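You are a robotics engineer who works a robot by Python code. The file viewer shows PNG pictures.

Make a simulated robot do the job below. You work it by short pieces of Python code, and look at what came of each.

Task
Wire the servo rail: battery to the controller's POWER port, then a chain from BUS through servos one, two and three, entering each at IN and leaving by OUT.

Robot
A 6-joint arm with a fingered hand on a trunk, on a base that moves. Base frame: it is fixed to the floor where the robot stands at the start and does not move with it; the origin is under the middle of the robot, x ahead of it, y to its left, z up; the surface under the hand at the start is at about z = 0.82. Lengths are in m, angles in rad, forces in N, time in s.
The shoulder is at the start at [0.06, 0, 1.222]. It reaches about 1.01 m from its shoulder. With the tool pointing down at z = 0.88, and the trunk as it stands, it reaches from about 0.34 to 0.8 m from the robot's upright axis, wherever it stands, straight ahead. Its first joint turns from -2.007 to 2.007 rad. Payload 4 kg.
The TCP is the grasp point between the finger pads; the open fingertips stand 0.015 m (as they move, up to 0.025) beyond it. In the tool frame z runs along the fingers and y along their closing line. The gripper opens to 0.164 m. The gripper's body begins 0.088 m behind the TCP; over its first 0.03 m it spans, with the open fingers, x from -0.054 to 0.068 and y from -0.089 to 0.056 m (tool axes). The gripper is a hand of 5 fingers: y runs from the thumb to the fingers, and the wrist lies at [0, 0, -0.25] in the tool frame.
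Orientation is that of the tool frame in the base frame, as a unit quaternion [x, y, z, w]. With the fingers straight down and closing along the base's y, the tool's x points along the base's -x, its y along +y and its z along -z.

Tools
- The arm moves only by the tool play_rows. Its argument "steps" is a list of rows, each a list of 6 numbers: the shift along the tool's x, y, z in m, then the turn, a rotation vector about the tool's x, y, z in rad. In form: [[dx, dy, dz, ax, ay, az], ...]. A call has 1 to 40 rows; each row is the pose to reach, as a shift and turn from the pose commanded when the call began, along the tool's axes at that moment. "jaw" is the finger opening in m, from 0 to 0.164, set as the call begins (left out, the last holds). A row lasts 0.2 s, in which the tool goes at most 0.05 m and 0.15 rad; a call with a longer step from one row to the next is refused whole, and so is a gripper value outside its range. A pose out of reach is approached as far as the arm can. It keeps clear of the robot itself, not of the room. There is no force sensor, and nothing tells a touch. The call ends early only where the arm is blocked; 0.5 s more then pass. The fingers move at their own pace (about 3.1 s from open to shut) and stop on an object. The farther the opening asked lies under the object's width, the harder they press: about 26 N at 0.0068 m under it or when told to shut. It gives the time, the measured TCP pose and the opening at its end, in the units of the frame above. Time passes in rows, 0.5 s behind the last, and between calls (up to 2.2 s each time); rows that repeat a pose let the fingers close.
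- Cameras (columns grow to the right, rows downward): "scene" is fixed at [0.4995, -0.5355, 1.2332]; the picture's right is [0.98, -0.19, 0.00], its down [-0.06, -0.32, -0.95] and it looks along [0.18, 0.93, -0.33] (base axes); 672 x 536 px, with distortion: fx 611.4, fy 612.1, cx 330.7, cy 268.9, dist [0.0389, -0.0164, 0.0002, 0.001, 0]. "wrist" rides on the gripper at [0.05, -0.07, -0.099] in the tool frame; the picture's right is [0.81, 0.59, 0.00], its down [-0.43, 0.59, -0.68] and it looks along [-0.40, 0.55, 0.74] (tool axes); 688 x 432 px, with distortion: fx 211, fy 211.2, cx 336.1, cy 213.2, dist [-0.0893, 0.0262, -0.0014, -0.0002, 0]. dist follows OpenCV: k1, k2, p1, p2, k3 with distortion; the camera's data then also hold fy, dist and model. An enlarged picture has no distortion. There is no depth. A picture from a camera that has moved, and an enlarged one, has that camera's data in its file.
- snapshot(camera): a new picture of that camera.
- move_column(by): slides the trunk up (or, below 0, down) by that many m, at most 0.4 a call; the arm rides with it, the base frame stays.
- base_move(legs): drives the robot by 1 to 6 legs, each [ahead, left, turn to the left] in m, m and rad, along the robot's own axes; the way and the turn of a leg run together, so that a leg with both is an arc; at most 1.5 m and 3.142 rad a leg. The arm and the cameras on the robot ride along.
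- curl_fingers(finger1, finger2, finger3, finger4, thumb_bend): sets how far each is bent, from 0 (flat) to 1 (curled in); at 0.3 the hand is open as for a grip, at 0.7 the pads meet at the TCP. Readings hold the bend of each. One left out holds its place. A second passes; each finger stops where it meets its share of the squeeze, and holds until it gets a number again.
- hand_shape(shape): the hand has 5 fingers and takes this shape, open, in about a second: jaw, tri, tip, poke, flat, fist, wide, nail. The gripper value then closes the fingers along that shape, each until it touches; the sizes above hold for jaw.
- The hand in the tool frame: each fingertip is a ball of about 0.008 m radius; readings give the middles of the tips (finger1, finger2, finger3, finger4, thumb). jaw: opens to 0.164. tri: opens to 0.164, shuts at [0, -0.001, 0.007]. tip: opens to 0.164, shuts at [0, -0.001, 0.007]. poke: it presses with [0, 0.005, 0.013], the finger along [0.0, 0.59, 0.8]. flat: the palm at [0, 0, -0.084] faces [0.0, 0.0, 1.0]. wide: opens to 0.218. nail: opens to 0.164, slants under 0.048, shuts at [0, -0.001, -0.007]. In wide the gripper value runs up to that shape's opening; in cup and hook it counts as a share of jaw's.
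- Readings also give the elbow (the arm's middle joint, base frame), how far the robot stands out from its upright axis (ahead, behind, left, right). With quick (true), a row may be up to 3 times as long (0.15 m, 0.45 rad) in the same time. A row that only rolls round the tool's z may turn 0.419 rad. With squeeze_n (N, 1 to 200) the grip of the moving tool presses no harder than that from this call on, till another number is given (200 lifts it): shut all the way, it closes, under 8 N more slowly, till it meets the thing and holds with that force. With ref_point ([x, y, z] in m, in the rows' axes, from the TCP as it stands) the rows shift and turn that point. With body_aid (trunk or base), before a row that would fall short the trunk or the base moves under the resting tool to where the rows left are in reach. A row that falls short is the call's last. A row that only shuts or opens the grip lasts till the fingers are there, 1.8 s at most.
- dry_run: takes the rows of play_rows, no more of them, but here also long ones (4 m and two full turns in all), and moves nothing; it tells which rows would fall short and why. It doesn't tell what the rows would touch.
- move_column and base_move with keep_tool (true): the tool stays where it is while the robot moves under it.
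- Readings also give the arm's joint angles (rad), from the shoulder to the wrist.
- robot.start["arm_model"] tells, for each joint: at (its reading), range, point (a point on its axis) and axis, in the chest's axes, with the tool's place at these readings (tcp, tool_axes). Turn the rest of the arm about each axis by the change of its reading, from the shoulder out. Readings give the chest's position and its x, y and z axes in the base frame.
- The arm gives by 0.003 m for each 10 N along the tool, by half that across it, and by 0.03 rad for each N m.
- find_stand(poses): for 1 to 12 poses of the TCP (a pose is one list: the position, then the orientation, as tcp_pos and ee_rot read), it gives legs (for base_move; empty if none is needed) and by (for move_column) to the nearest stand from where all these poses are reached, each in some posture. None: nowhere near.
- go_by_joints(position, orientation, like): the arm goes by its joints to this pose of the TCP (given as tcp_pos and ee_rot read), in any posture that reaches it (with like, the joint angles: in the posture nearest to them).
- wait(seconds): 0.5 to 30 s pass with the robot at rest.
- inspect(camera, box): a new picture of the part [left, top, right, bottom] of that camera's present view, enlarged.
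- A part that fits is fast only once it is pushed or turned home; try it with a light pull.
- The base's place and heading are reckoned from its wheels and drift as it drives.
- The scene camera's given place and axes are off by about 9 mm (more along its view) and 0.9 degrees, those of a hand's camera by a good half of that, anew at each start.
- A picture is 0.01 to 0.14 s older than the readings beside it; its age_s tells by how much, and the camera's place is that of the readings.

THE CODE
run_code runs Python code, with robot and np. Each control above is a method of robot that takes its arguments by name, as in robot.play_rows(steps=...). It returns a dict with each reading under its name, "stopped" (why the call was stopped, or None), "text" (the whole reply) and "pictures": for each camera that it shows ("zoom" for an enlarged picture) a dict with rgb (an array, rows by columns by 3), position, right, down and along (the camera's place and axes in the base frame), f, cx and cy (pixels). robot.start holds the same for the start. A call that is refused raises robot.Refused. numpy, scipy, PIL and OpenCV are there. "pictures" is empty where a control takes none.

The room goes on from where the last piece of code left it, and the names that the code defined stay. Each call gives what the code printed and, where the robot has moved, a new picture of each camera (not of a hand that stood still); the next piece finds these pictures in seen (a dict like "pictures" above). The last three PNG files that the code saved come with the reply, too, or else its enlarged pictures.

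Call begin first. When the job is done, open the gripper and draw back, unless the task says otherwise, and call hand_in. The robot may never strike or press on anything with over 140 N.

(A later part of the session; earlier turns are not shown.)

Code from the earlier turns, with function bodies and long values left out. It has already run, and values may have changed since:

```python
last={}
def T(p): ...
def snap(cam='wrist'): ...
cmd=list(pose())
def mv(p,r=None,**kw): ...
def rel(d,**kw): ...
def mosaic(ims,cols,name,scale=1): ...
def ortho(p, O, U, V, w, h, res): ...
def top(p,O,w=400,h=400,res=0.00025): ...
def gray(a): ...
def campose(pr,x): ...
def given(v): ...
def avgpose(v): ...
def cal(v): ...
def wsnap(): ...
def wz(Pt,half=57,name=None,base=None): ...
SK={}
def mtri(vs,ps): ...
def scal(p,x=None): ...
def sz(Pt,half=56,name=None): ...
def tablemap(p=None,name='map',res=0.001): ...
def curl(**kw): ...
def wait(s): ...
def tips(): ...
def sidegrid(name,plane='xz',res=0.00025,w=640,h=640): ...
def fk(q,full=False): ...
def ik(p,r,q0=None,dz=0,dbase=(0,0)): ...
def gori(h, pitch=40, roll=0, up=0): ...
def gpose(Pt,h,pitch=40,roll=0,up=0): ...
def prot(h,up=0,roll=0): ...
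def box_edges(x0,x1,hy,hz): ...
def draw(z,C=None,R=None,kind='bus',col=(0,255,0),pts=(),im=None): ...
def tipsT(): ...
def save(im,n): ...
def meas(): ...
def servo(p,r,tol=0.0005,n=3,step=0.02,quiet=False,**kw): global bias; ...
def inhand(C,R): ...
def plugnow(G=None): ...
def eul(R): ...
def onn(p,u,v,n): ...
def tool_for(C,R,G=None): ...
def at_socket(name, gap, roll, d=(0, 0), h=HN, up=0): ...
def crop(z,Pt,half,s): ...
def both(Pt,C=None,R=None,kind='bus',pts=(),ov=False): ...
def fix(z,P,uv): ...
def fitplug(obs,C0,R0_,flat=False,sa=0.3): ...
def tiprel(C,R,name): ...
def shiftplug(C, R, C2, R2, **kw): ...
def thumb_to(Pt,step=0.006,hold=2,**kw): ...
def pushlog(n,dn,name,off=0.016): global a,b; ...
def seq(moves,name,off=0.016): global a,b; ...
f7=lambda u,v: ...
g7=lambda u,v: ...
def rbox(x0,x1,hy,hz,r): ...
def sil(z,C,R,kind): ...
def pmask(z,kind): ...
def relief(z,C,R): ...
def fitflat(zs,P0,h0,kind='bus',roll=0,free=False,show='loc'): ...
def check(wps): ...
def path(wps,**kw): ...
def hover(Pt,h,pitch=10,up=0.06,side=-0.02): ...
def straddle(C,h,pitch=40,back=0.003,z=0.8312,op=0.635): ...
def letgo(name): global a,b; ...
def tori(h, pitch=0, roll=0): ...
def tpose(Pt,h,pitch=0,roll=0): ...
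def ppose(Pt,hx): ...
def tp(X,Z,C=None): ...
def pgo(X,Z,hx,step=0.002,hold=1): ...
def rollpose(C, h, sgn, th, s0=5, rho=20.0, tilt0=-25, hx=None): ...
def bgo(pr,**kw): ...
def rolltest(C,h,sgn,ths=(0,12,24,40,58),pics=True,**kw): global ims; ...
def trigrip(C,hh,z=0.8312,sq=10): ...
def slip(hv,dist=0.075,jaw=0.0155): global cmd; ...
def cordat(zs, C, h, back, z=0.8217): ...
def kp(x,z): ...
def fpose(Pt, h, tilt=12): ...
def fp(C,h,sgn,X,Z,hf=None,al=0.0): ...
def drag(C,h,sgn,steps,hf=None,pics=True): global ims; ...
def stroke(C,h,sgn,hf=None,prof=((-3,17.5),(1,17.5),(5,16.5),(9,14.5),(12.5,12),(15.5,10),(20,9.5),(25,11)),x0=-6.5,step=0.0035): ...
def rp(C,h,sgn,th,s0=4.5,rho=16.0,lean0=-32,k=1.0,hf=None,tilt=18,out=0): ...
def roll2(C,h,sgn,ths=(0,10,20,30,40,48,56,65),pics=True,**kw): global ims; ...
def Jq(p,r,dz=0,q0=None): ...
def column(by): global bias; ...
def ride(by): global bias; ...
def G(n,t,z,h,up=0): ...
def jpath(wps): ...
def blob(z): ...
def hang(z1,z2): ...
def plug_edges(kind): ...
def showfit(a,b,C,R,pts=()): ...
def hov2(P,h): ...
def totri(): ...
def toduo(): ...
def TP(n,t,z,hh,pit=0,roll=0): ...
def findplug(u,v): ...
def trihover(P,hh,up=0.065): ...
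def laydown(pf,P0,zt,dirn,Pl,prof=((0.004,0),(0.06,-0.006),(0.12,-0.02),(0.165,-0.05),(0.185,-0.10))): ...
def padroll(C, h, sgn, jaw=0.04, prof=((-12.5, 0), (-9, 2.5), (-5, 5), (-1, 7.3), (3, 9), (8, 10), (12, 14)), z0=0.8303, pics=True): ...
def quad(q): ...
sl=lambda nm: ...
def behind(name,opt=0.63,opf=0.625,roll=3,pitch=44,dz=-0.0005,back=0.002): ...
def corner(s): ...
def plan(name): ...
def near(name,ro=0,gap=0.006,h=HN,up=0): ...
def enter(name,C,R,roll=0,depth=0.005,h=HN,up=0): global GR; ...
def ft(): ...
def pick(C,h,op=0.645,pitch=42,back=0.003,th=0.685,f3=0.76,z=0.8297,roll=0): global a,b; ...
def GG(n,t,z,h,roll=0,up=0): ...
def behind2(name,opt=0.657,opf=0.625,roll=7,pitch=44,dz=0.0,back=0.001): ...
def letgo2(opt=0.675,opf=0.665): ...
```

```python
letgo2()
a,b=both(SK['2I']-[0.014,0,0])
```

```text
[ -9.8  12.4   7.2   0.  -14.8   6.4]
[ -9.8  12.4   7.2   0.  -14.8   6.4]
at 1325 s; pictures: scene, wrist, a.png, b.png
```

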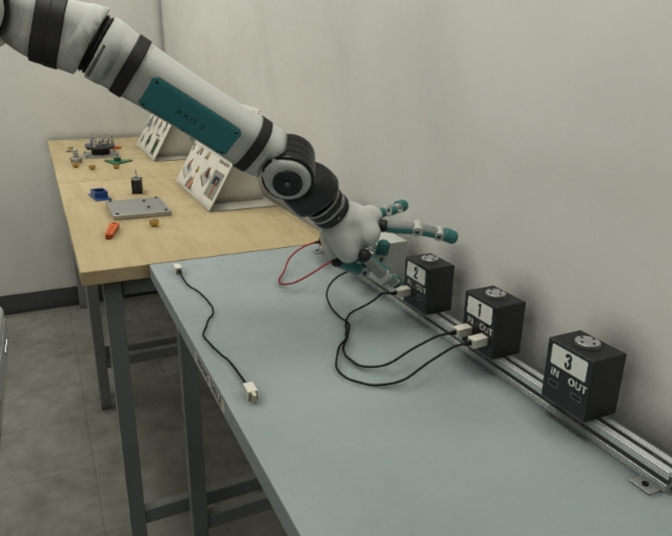

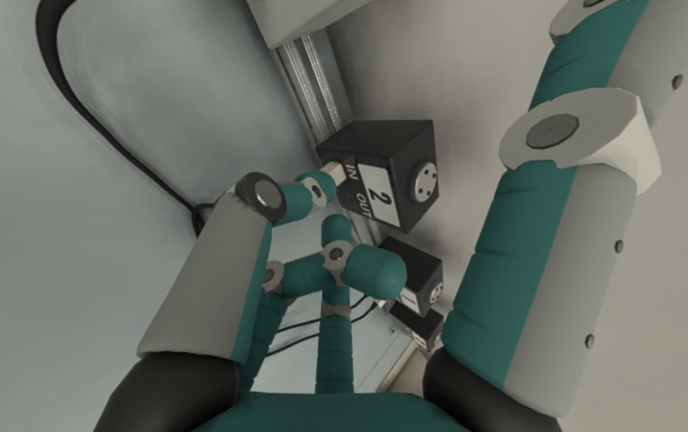

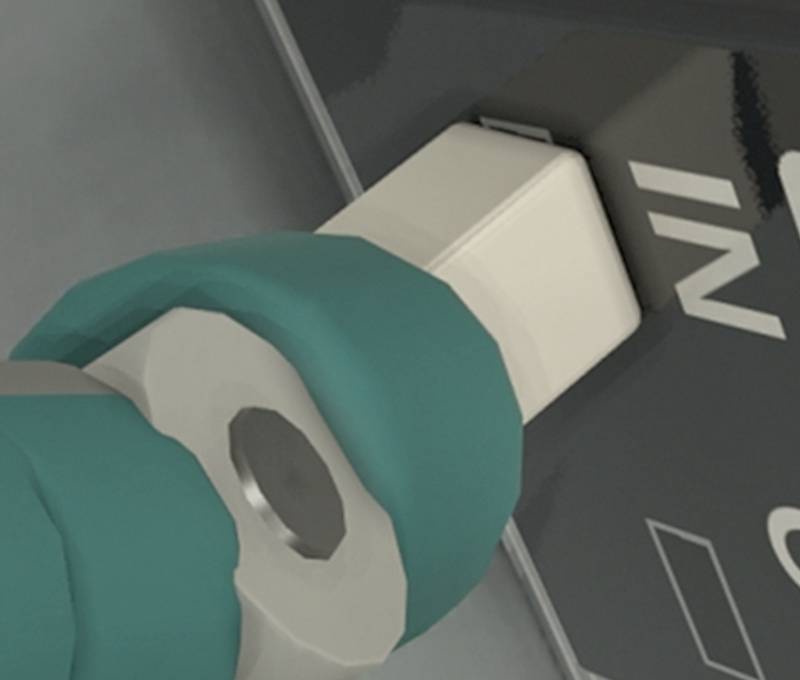

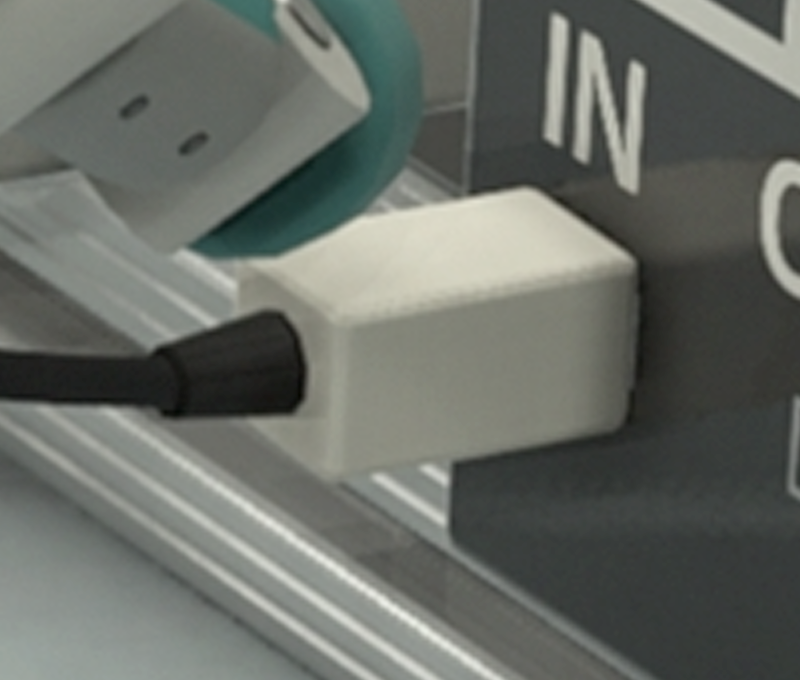

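```python
rel([-0.06,0,0.06],step=0.015,hold=0,quiet=True)
rel([-0.08,-0.03,0.03],step=0.03,hold=0,quiet=True)
column(1.2-last['chest position'][2])
print(T(cmd[0]),last['joint angles'])
tablemap()
print(findplug(250,391),findplug(179,269))
```

```text
chest [0.0493, 0.2104, 1.1952]
[0.687  0.1163 0.9975] [0.244, 0.314, 0.0, 2.351, 2.457, 0.342, -1.377]
[0.5544 0.0211 0.826 ] [0.5628 0.5135 0.826 ]
at 1334 s; pictures: scene, wrist, map.png
```

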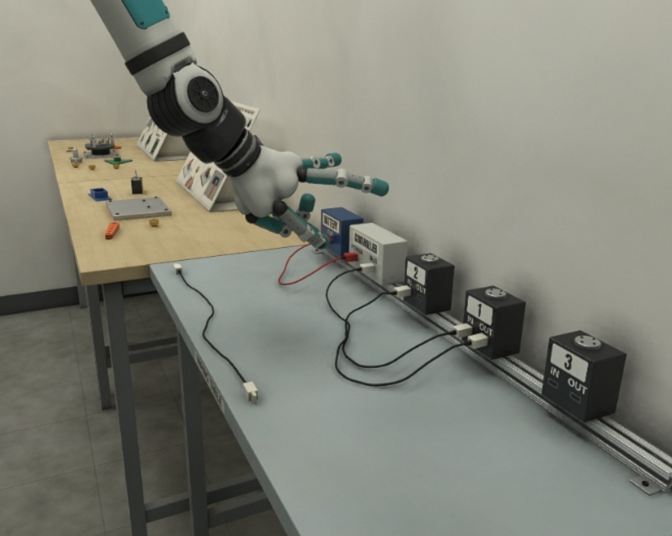

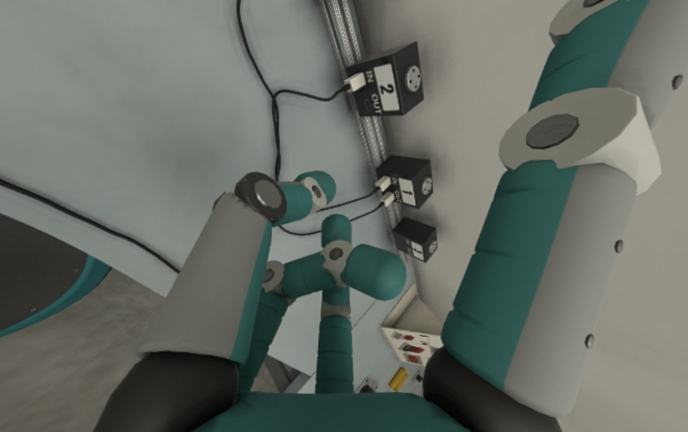

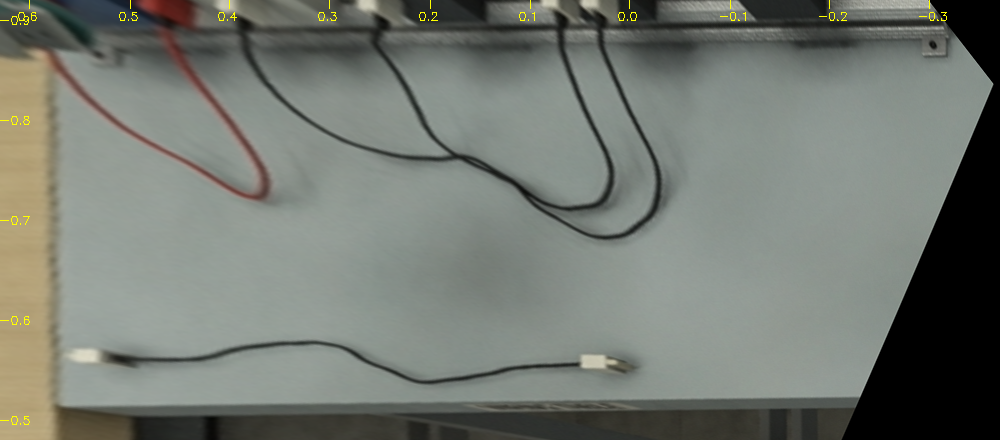

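```python
totri()
P=np.array([0.5544,0.0211,0.826]); h=-93
w1=TP(0.60,0.03,0.96,45,0); w2=tpose(np.array([P[0]+0.005,P[1]-0.022,0.891]),h+180)
jpath([w1,w2]); check([w1,w2])
mv(*w1,hold=0,quiet=True,jaw=0.05); mv(*w2,hold=2,quiet=True,jaw=0.05)
C,R=fitflat([wz(P,57),sz(P)],P,h,'bus',roll=0)
```

```text
[0.6011 0.0289 0.967 ] [ 0.35  0.43  2.01 -0.    0.7   0.44] 0.0 minJ5 0.23
[ 0.5609 -0.001   0.898 ] [ 0.44  0.53  2.09 -0.    0.52 -0.39] 0.0 minJ5 0.52
plug [0.5538 0.0191 0.8265] h,up,roll [-91.3  -0.    0. ] misfit 0.367
at 1343 s; pictures: scene, wrist, loc.png
```

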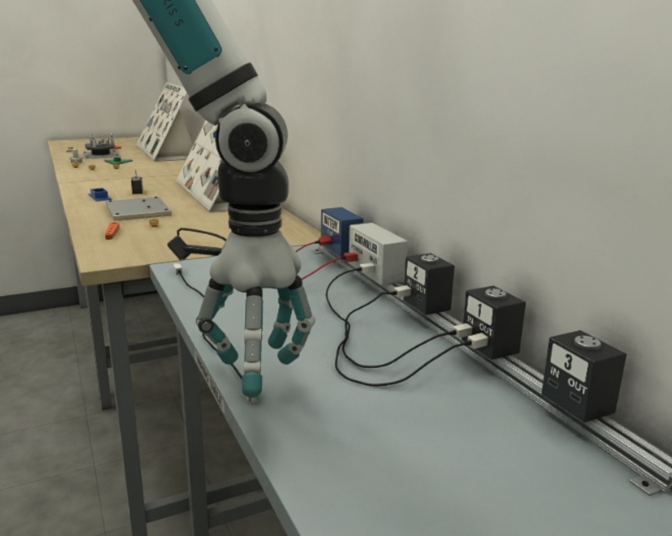

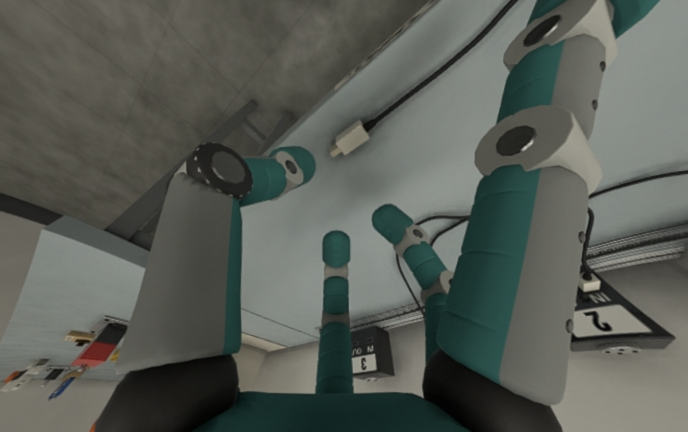

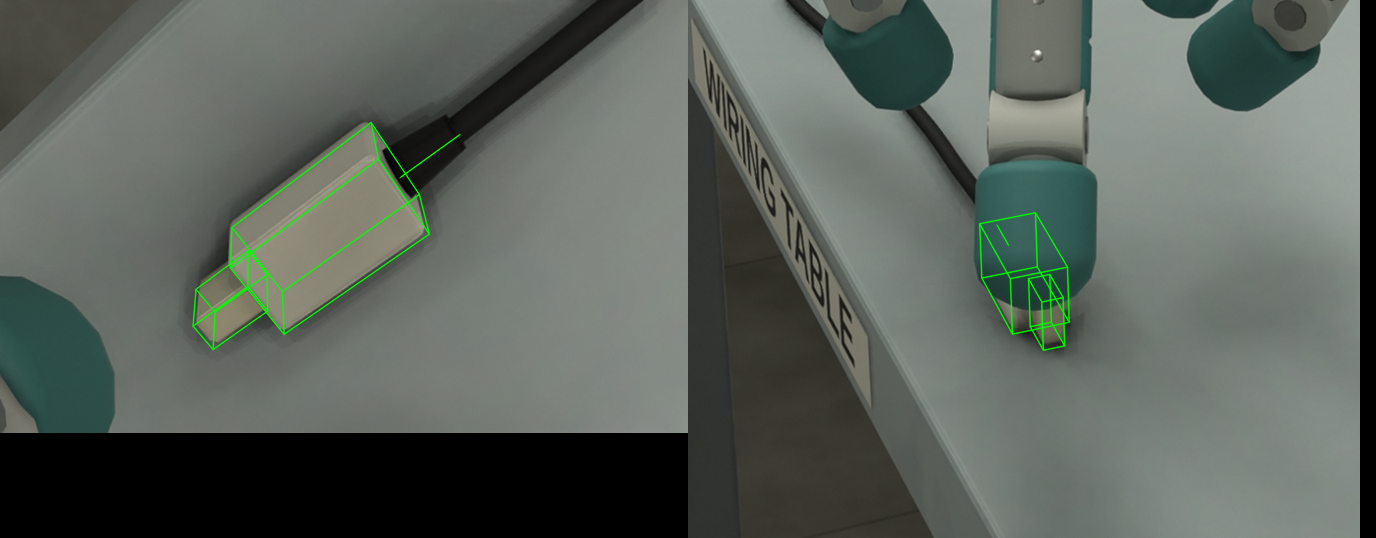

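```python
trigrip(C,88.7,z=0.8315,sq=10)
rel([0,0,0.02],step=0.005,hold=1,quiet=True); print(last['gripper_width'])
a,b=both(C+[0,0,0.02])
wps=[TP(0.58,0.07,0.95,80,0),TP(0.60,0.17,1.08,60,8),TP(0.60,0.25,1.2,35,15),TP(0.59,0.30,1.29,10,20),TP(0.58,0.31,1.345,0,22)]
jpath(wps)
```

```text
pinch at [0.5545 0.0146 0.8316] err mm [0.8 0.  0.1] deg [-0.19 -0.11  0.12] its 2 bias [0.  0.6 1. ]
w 0.0115
0.0114
[0.5815 0.0697 0.957 ] [ 0.28  0.39  2.11 -0.    0.64 -0.1 ] 0.0 minJ5 0.49
[0.6008 0.1684 1.0869] [0.12 0.12 2.08 0.16 0.89 0.3 ] 0.0 minJ5 0.71
[0.5994 0.2477 1.2068] [-0.05 -0.12  2.04  0.16  1.    0.94] 0.0 minJ5 0.93
[0.5879 0.2981 1.2966] [-0.26 -0.24  1.95 -0.03  1.09  1.67] 0.0 minJ5 1.02
[0.5774 0.3085 1.3515] [-0.35 -0.27  1.84 -0.14  1.21  1.94] 0.0 minJ5 1.14
at 1350 s; pictures: scene, wrist, a.png, b.png
```

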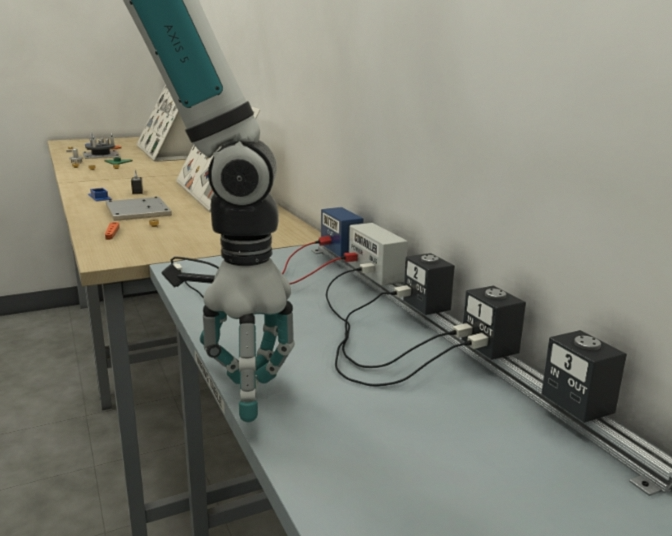

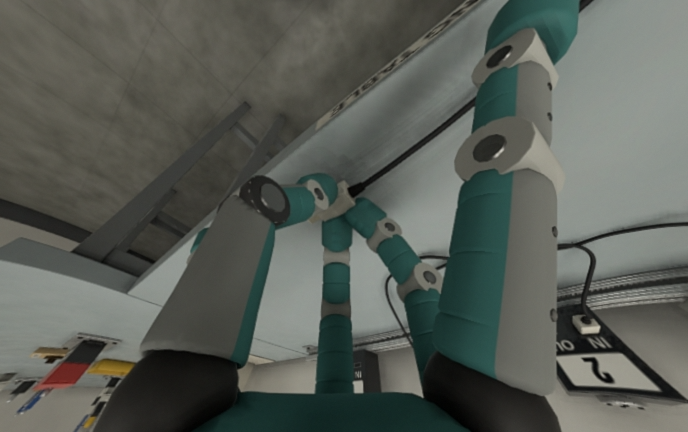

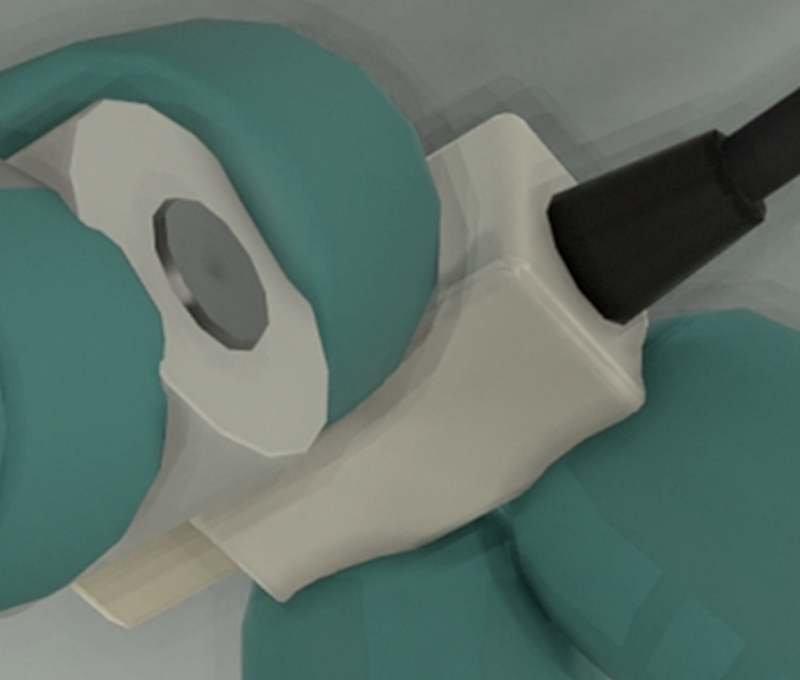

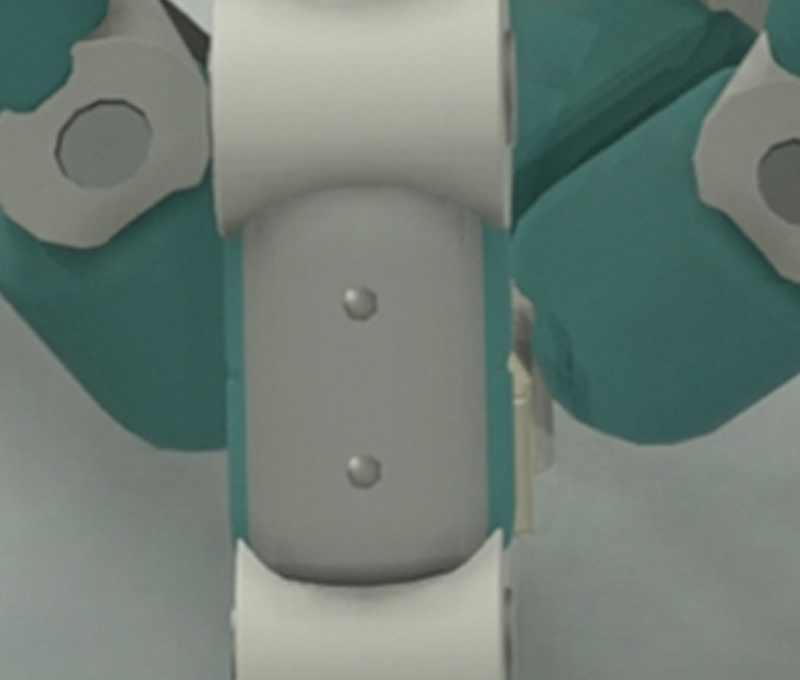

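```python
check(wps); ims=[]
for w_ in wps:
    mv(*w_,step=0.015,astep=0.06,hold=0,quiet=True); ims.append(snap('scene')['rgb']); print(last['gripper_width'])
wait(3)
Ph=np.array([0.635,0.31,0.855])
z1=sz(Ph,55); z2=wz(Ph,57)
mosaic(ims,3,'m',0.6); save(z1['rgb'],'a'); save(z2['rgb'],'b')
```

```text
0.0116
0.0111
0.0111
0.0115
0.0115
at 1367 s; pictures: scene, wrist, m.png, a.png, b.png
```

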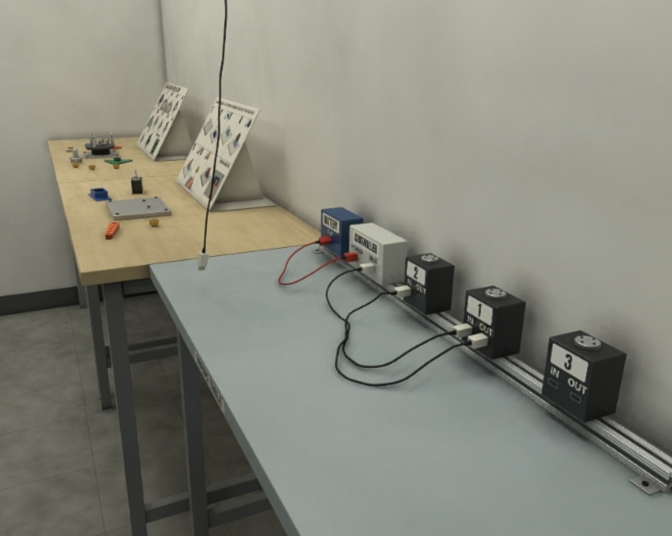

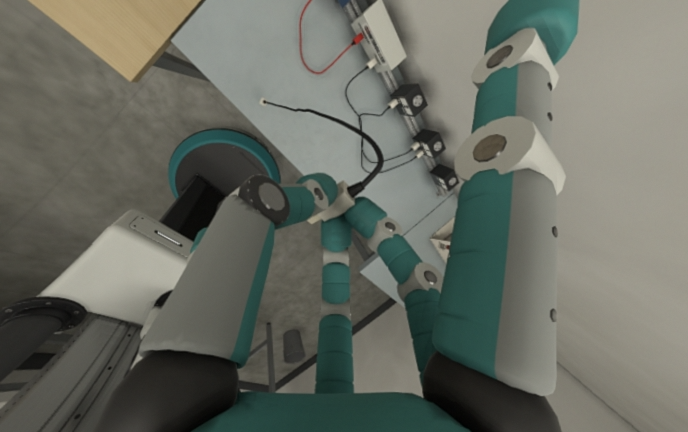

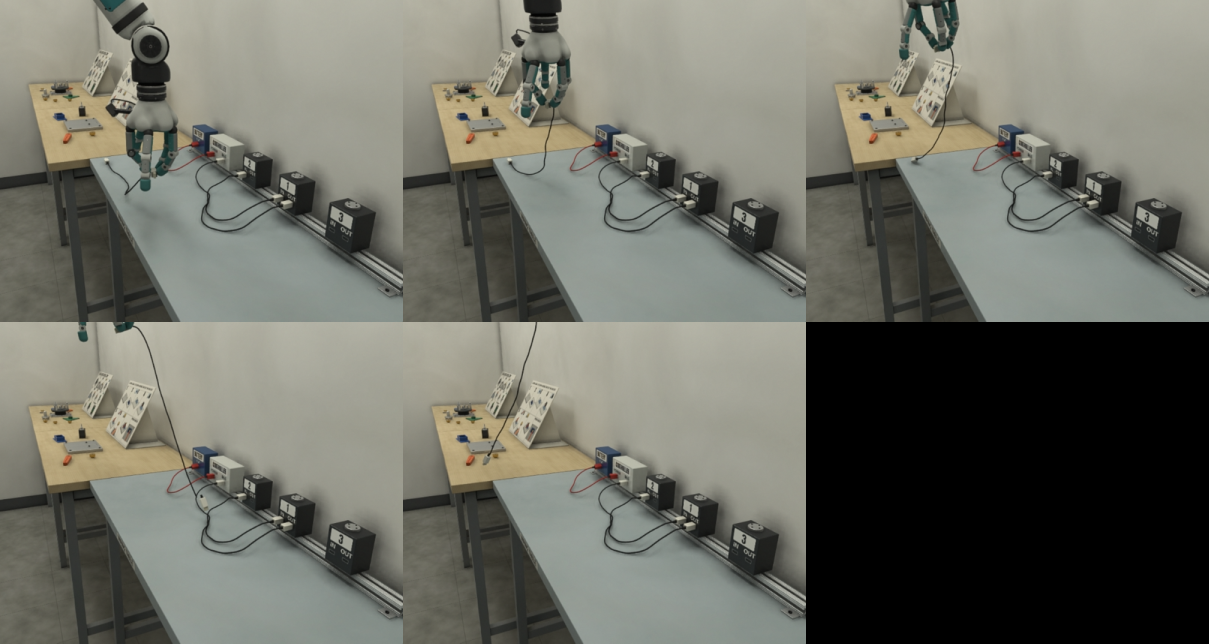

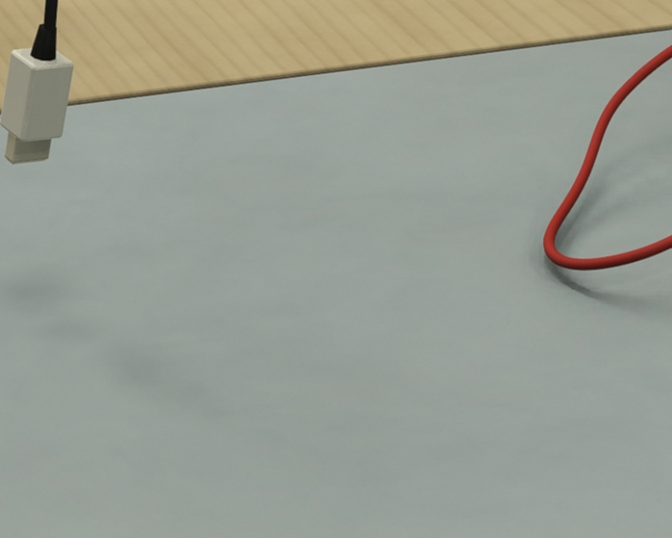

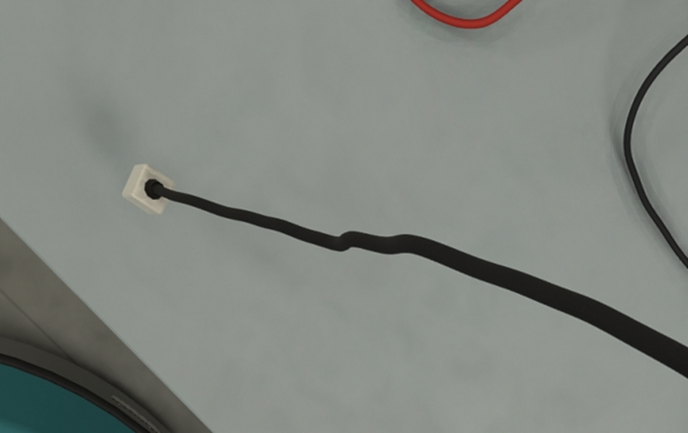

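```python
wait(15); ims=[]
Ph=np.array([0.625,0.31,0.865])
for i in range(4):
    z1=sz(Ph,55); z2=wz(Ph,57); ims+=[z1['rgb'],z2['rgb']]
    try: hang(z1,z2)
    except Exception as e: print(e)
    wait(0.5)
mosaic(ims,4,'m',0.5)
```

```text
hanging plug [0.6252 0.3242 0.8808] view heading 74.6 blobs [321.9421 198.8004] [332.5053 196.9165]
hanging plug [0.6252 0.3242 0.8808] view heading 74.6 blobs [321.8969 198.8234] [332.5372 197.0851]
hanging plug [0.6255 0.3239 0.8799] view heading 74.6 blobs [323.1772 202.02  ] [333.3588 196.8885]
hanging plug [0.6263 0.323  0.8799] view heading 74.6 blobs [326.7924 202.4446] [336.0293 197.4911]
at 1387 s; pictures: scene, wrist, m.png
```

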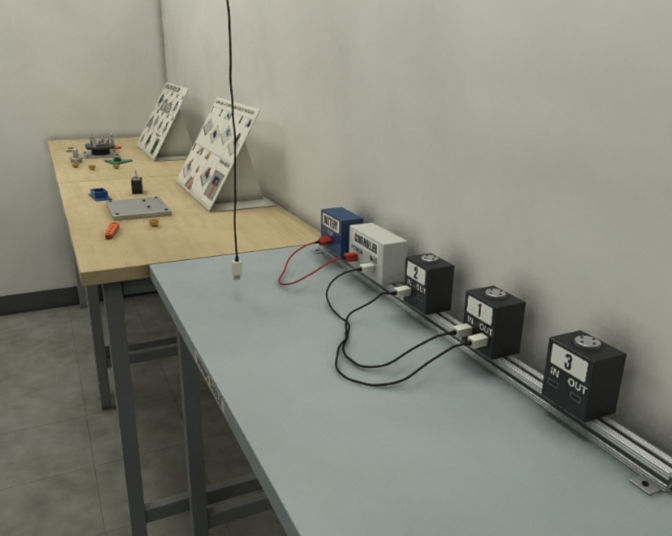

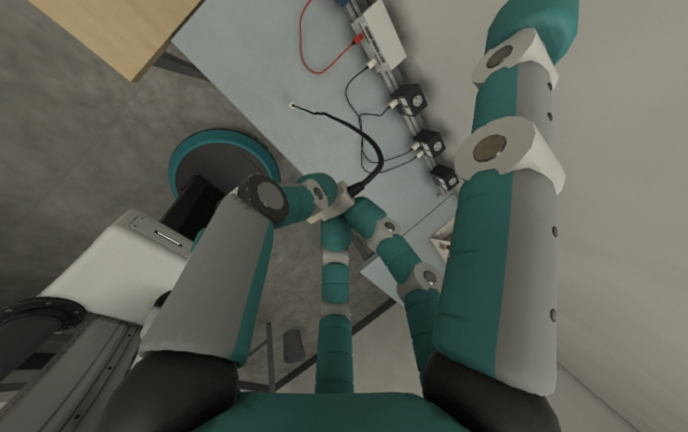

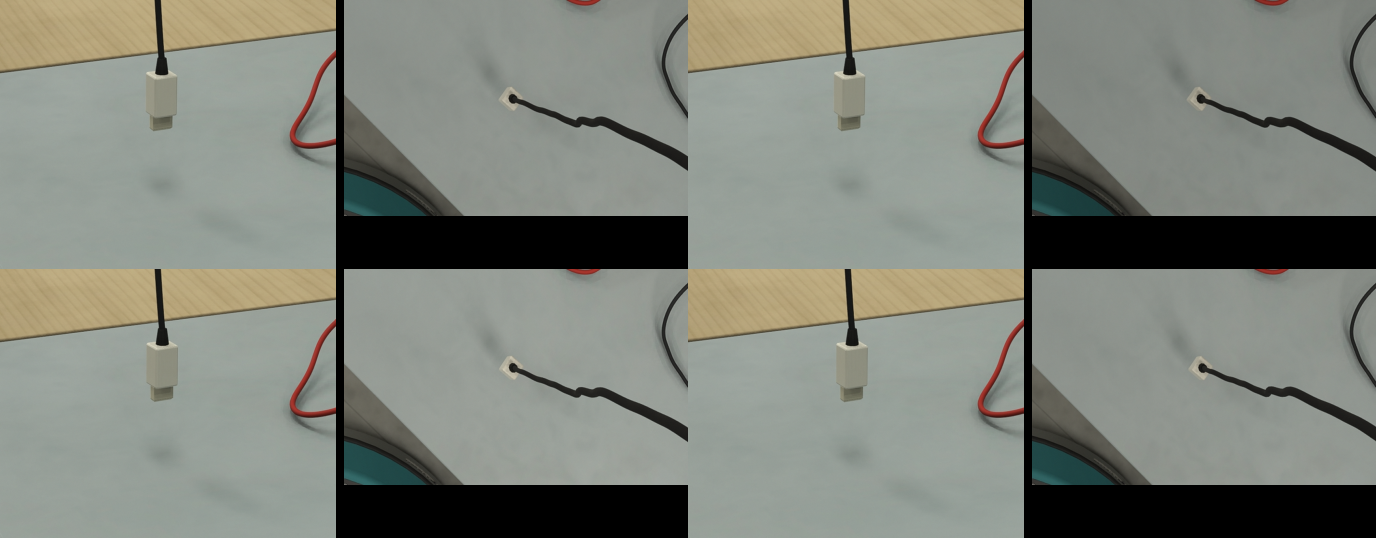

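```python
Pl=np.array([0.625,0.28,0.84])
laydown(lambda n,t,z:TP(n,t,z,0,20),(0.58,0.31),1.305,270,Pl)
print(last['gripper_width'])
```

```text
0.0114
at 1398 s; pictures: scene, wrist, m.png
```

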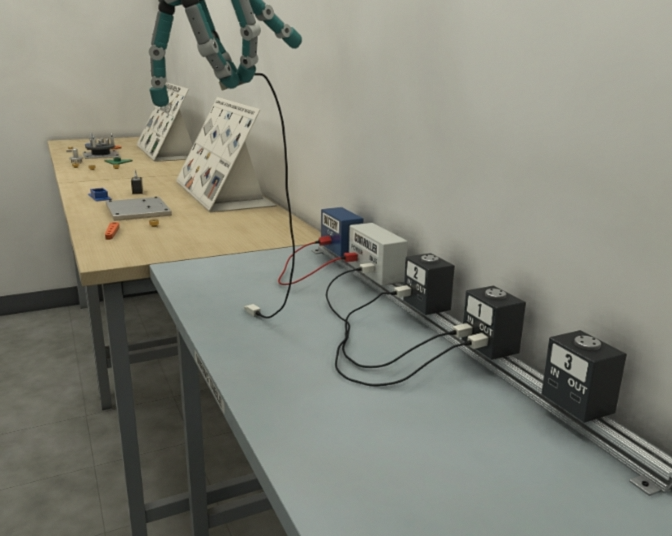

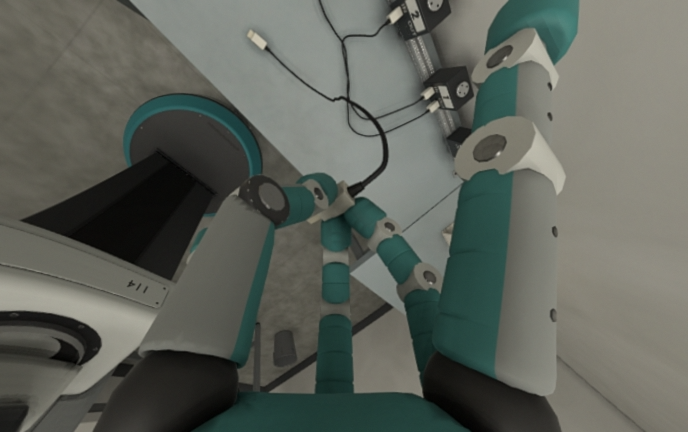

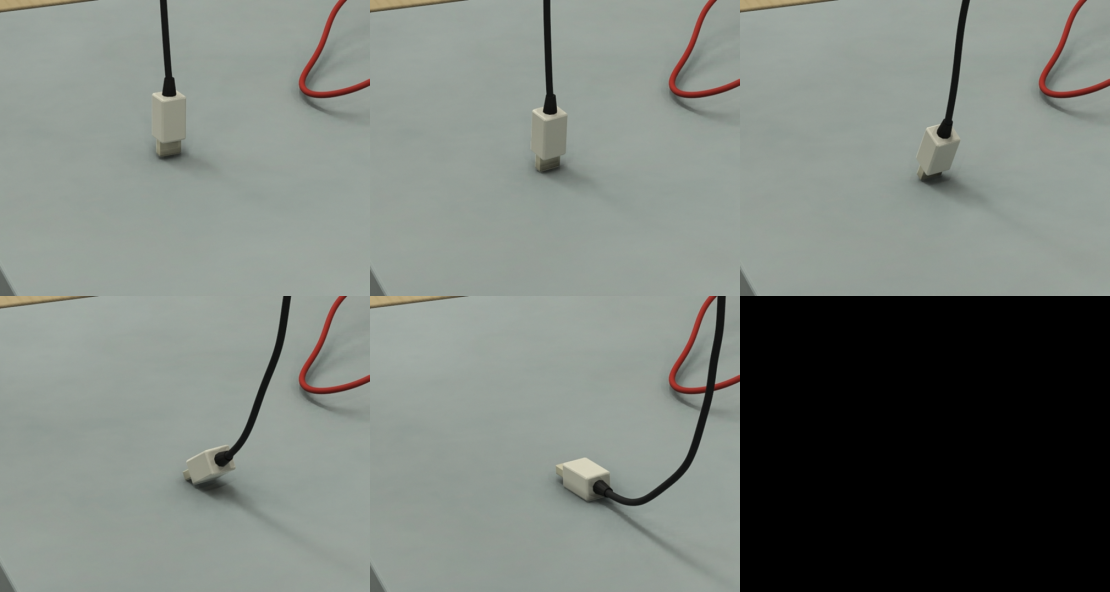

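```python
import linecache
print(laydown.__code__.co_filename, trigrip.__code__.co_filename, letgo2.__code__.co_filename)
print(findplug(253,310))
ks=[k for k in linecache.cache if 'site-packages' not in k and 'lib/python' not in k]
print(len(ks),ks[-5:])
```

```text
code128 code81 code181
[0.636  0.2656 0.826 ]
197 ['code192', 'code193', 'code194', 'code195', 'code196']
at 1398 s; pictures: none, as the robot has not moved
```

```python
wps=[TP(0.575,-0.01,1.16,10,15),TP(0.585,-0.115,1.02,40,5),TP(0.60,-0.17,0.92,65,0),TP(0.61,-0.19,0.86,80,0)]
jpath(wps); check(wps); path(wps,step=0.014,astep=0.07,hold=1)
save(sz(np.array([0.636,0.25,0.826]),30)['rgb'],'z'); print(last['gripper_width'])
```

```text
[ 0.5735 -0.0118  1.1668] [ 0.54 -0.02  2.04  0.21  0.93  0.74] 0.0 minJ5 0.89
[ 0.5855 -0.1165  1.027 ] [0.66 0.44 1.81 0.11 0.88 0.14] 0.0 minJ5 0.88
[ 0.6014 -0.1706  0.927 ] [ 0.68  0.72  1.64 -0.    0.78 -0.24] 0.0 minJ5 0.78
[ 0.6115 -0.1903  0.867 ] [ 0.7   0.88  1.54 -0.    0.73 -0.52] 0.0 minJ5 0.73
  at [ 0.6091 -0.1893  0.8681] err mm [-2.4  1.   1.1] deg [-0.03 -0.16 -0.18] w 0.0114
0.0114
at 1407 s; pictures: scene, wrist, z.png
```

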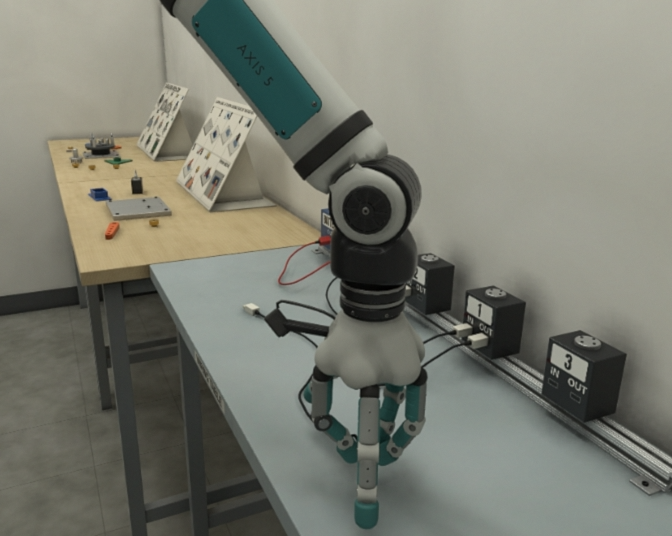

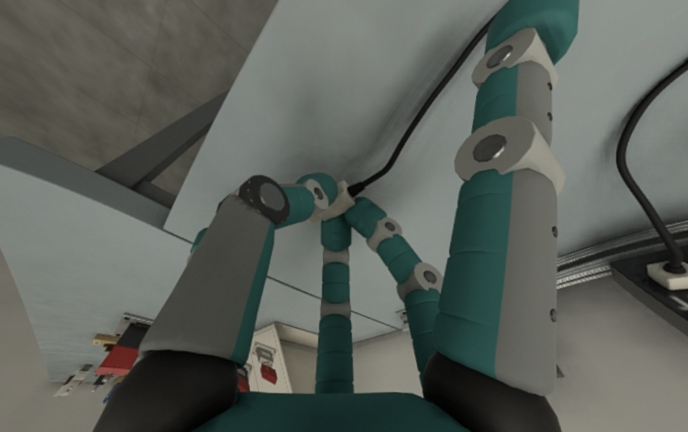

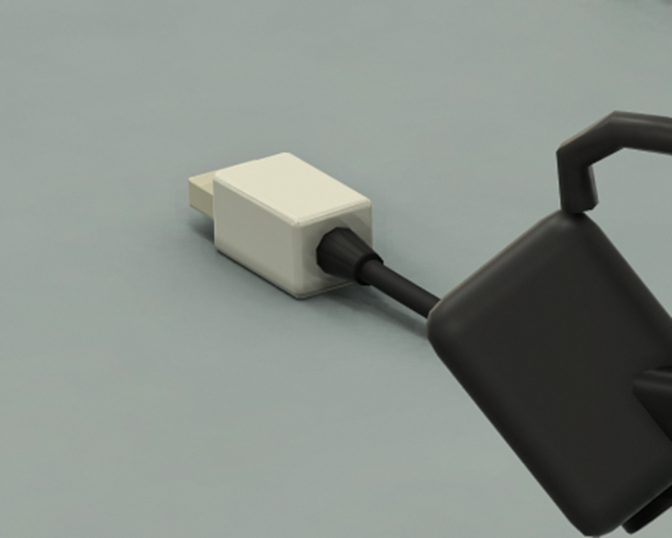

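```python
servo(*TP(0.61,-0.195,0.8318,80,0),step=0.006,n=2)
mv(cmd[0],hold=5,jaw=0.045,quiet=True)
rel([0,0,0.03],step=0.01,hold=0,quiet=True,squeeze_n=200)
path([TP(0.61,-0.18,0.98,80),TP(0.62,0.05,0.99,75)],step=0.04,hold=0)
toduo(); tips(); tablemap()
```

```text
pinch at [ 0.6099 -0.2     0.8317] err mm [ 0.6 -0.6 -0.1] deg [-0.04 -0.15 -0.16] its 2 bias [0.4 0.8 1.4]
  at [0.6212 0.0486 0.9963] err mm [-0.3 -1.  -0.7] deg [-0.14 -0.22 -0.12] w 0.0449
bend [0.06, 0.03, 0.63, 1.0, 0.63] w 0.098
[[110.8 -35.7  -9.3]
 [ 68.7  95.3 -10. ]
 [-13.1  18.4   7. ]
 [ 19.4   5.8 -46.9]
 [ -0.2 -23.3   7.6]]
at 1426 s; pictures: scene, wrist, map.png
```

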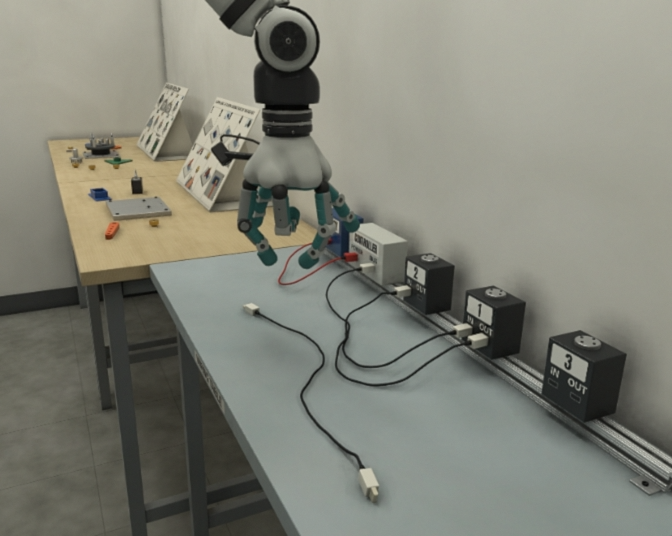

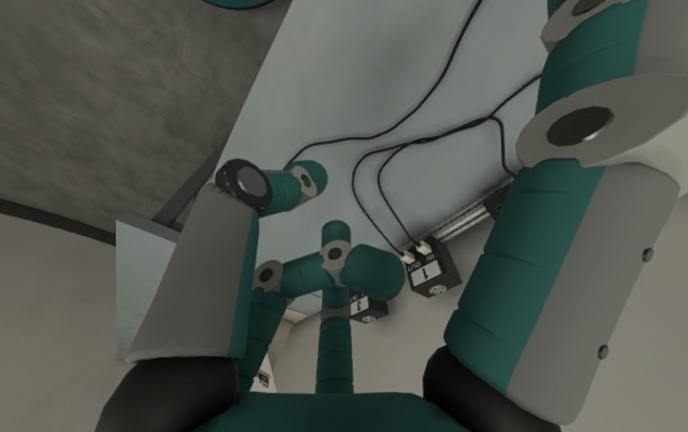

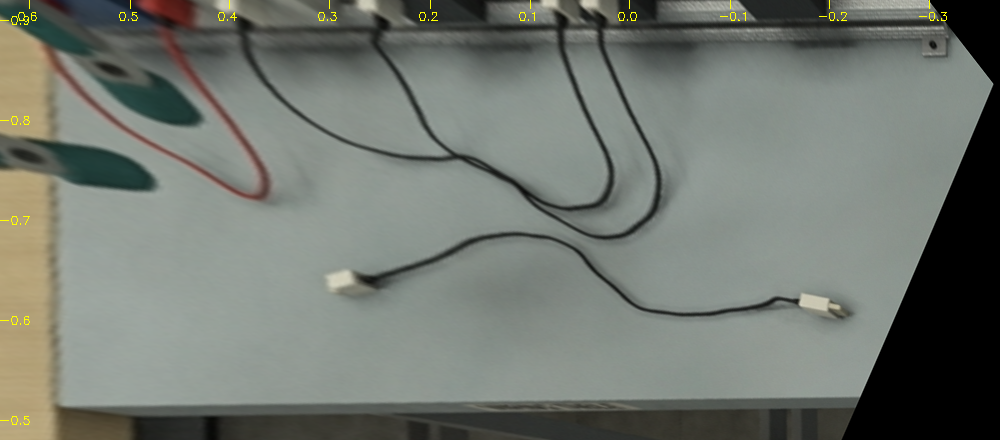

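```python
Py=findplug(251,309); print(Py)
column(-0.08)
jpath([hov2(Py,104),gpose(Py,102,43)]); check([hov2(Py,104)])
mv(*hov2(Py,104),hold=2,astep=0.1)
Cy,Ry=fitflat([wz(Py,57),sz(Py)],Py,104,'bus',roll=90); hy=eul(Ry)[0]
```

```text
[0.6342 0.2709 0.826 ]
chest [0.0504, 0.2093, 1.1186]
[0.6666 0.2237 0.8944] [ 0.21  0.7   1.7   0.65  1.16 -1.16] 0.0 minJ5 0.94
[0.6345 0.2696 0.8344] [ 0.17  0.78  1.81  0.82  1.06 -1.29] 0.0 minJ5 1.06
  at [0.6654 0.2251 0.8943] err mm [-1.2  1.3 -0.1] deg [0.24 0.15 0.06] w 0.098
plug [0.6352 0.2675 0.826 ] h,up,roll [105.  -0.  90.] misfit 0.059
at 1430 s; pictures: scene, wrist, loc.png
```

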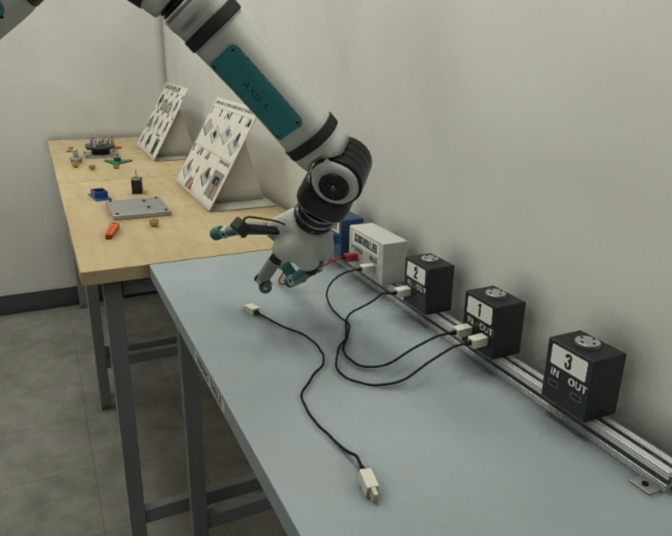

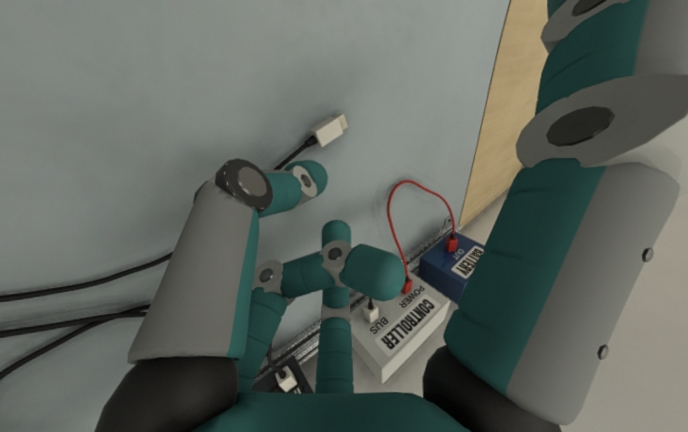

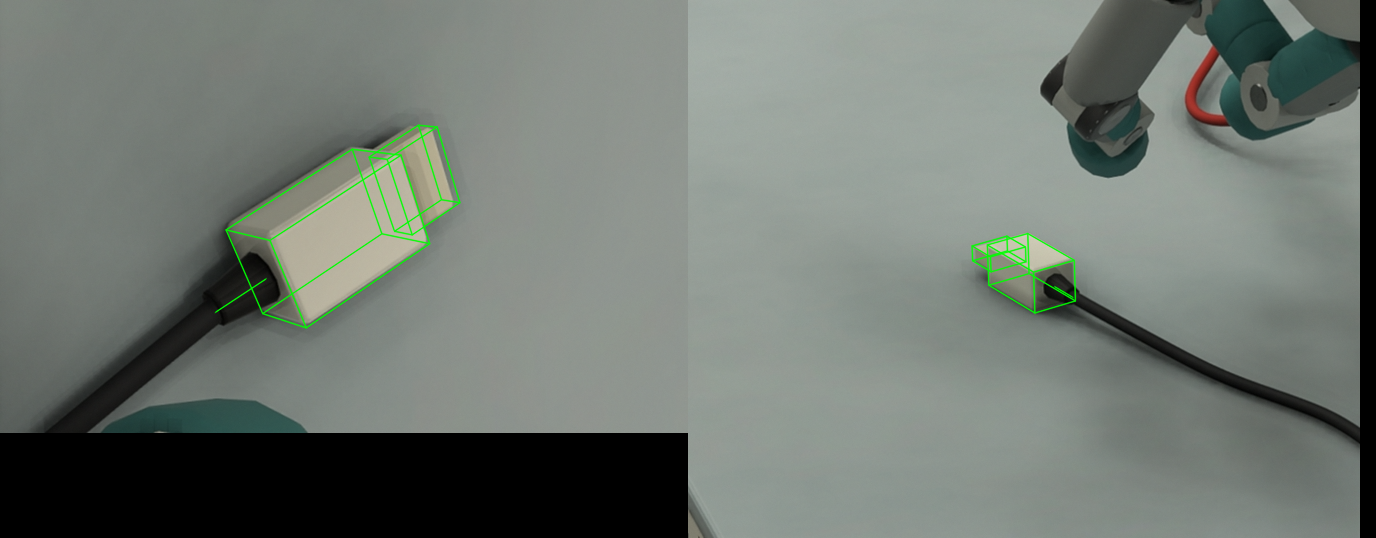

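```python
pick(Cy,hy,op=0.655,th=0.69,pitch=44)
```

```text
J [ 0.19  0.79  0.    1.78  0.8   1.1  -1.3 ] [0.5561 0.3077 0.9103 0.6902 0.3385 0.9111]
  pinch at [0.636  0.2648 0.8337] err mm [ 0.   0.3 -0.5] deg [-0.17 -0.15  0.4 ] its 3 bias [-1.2  1.4  0.5]
   z 0.8329 cmd 0.8332 defl 0.0
   z 0.832 cmd 0.8322 defl 0.0
   z 0.8306 cmd 0.8312 defl 1.0
   z 0.8316 cmd 0.8302 defl 2.3
   z 0.8292 cmd 0.8292 defl 4.4
[0.06, 0.03, 0.67, 1.0, 0.67] [ -7.3  13.2   6.7   0.3 -11.6   6.5]
[0.06, 0.03, 0.67, 1.0, 0.67] [ -7.9  11.6   7.7   0.3 -11.6   6.5]
at 1442 s; pictures: scene, wrist, a.png, b.png, m.png
```

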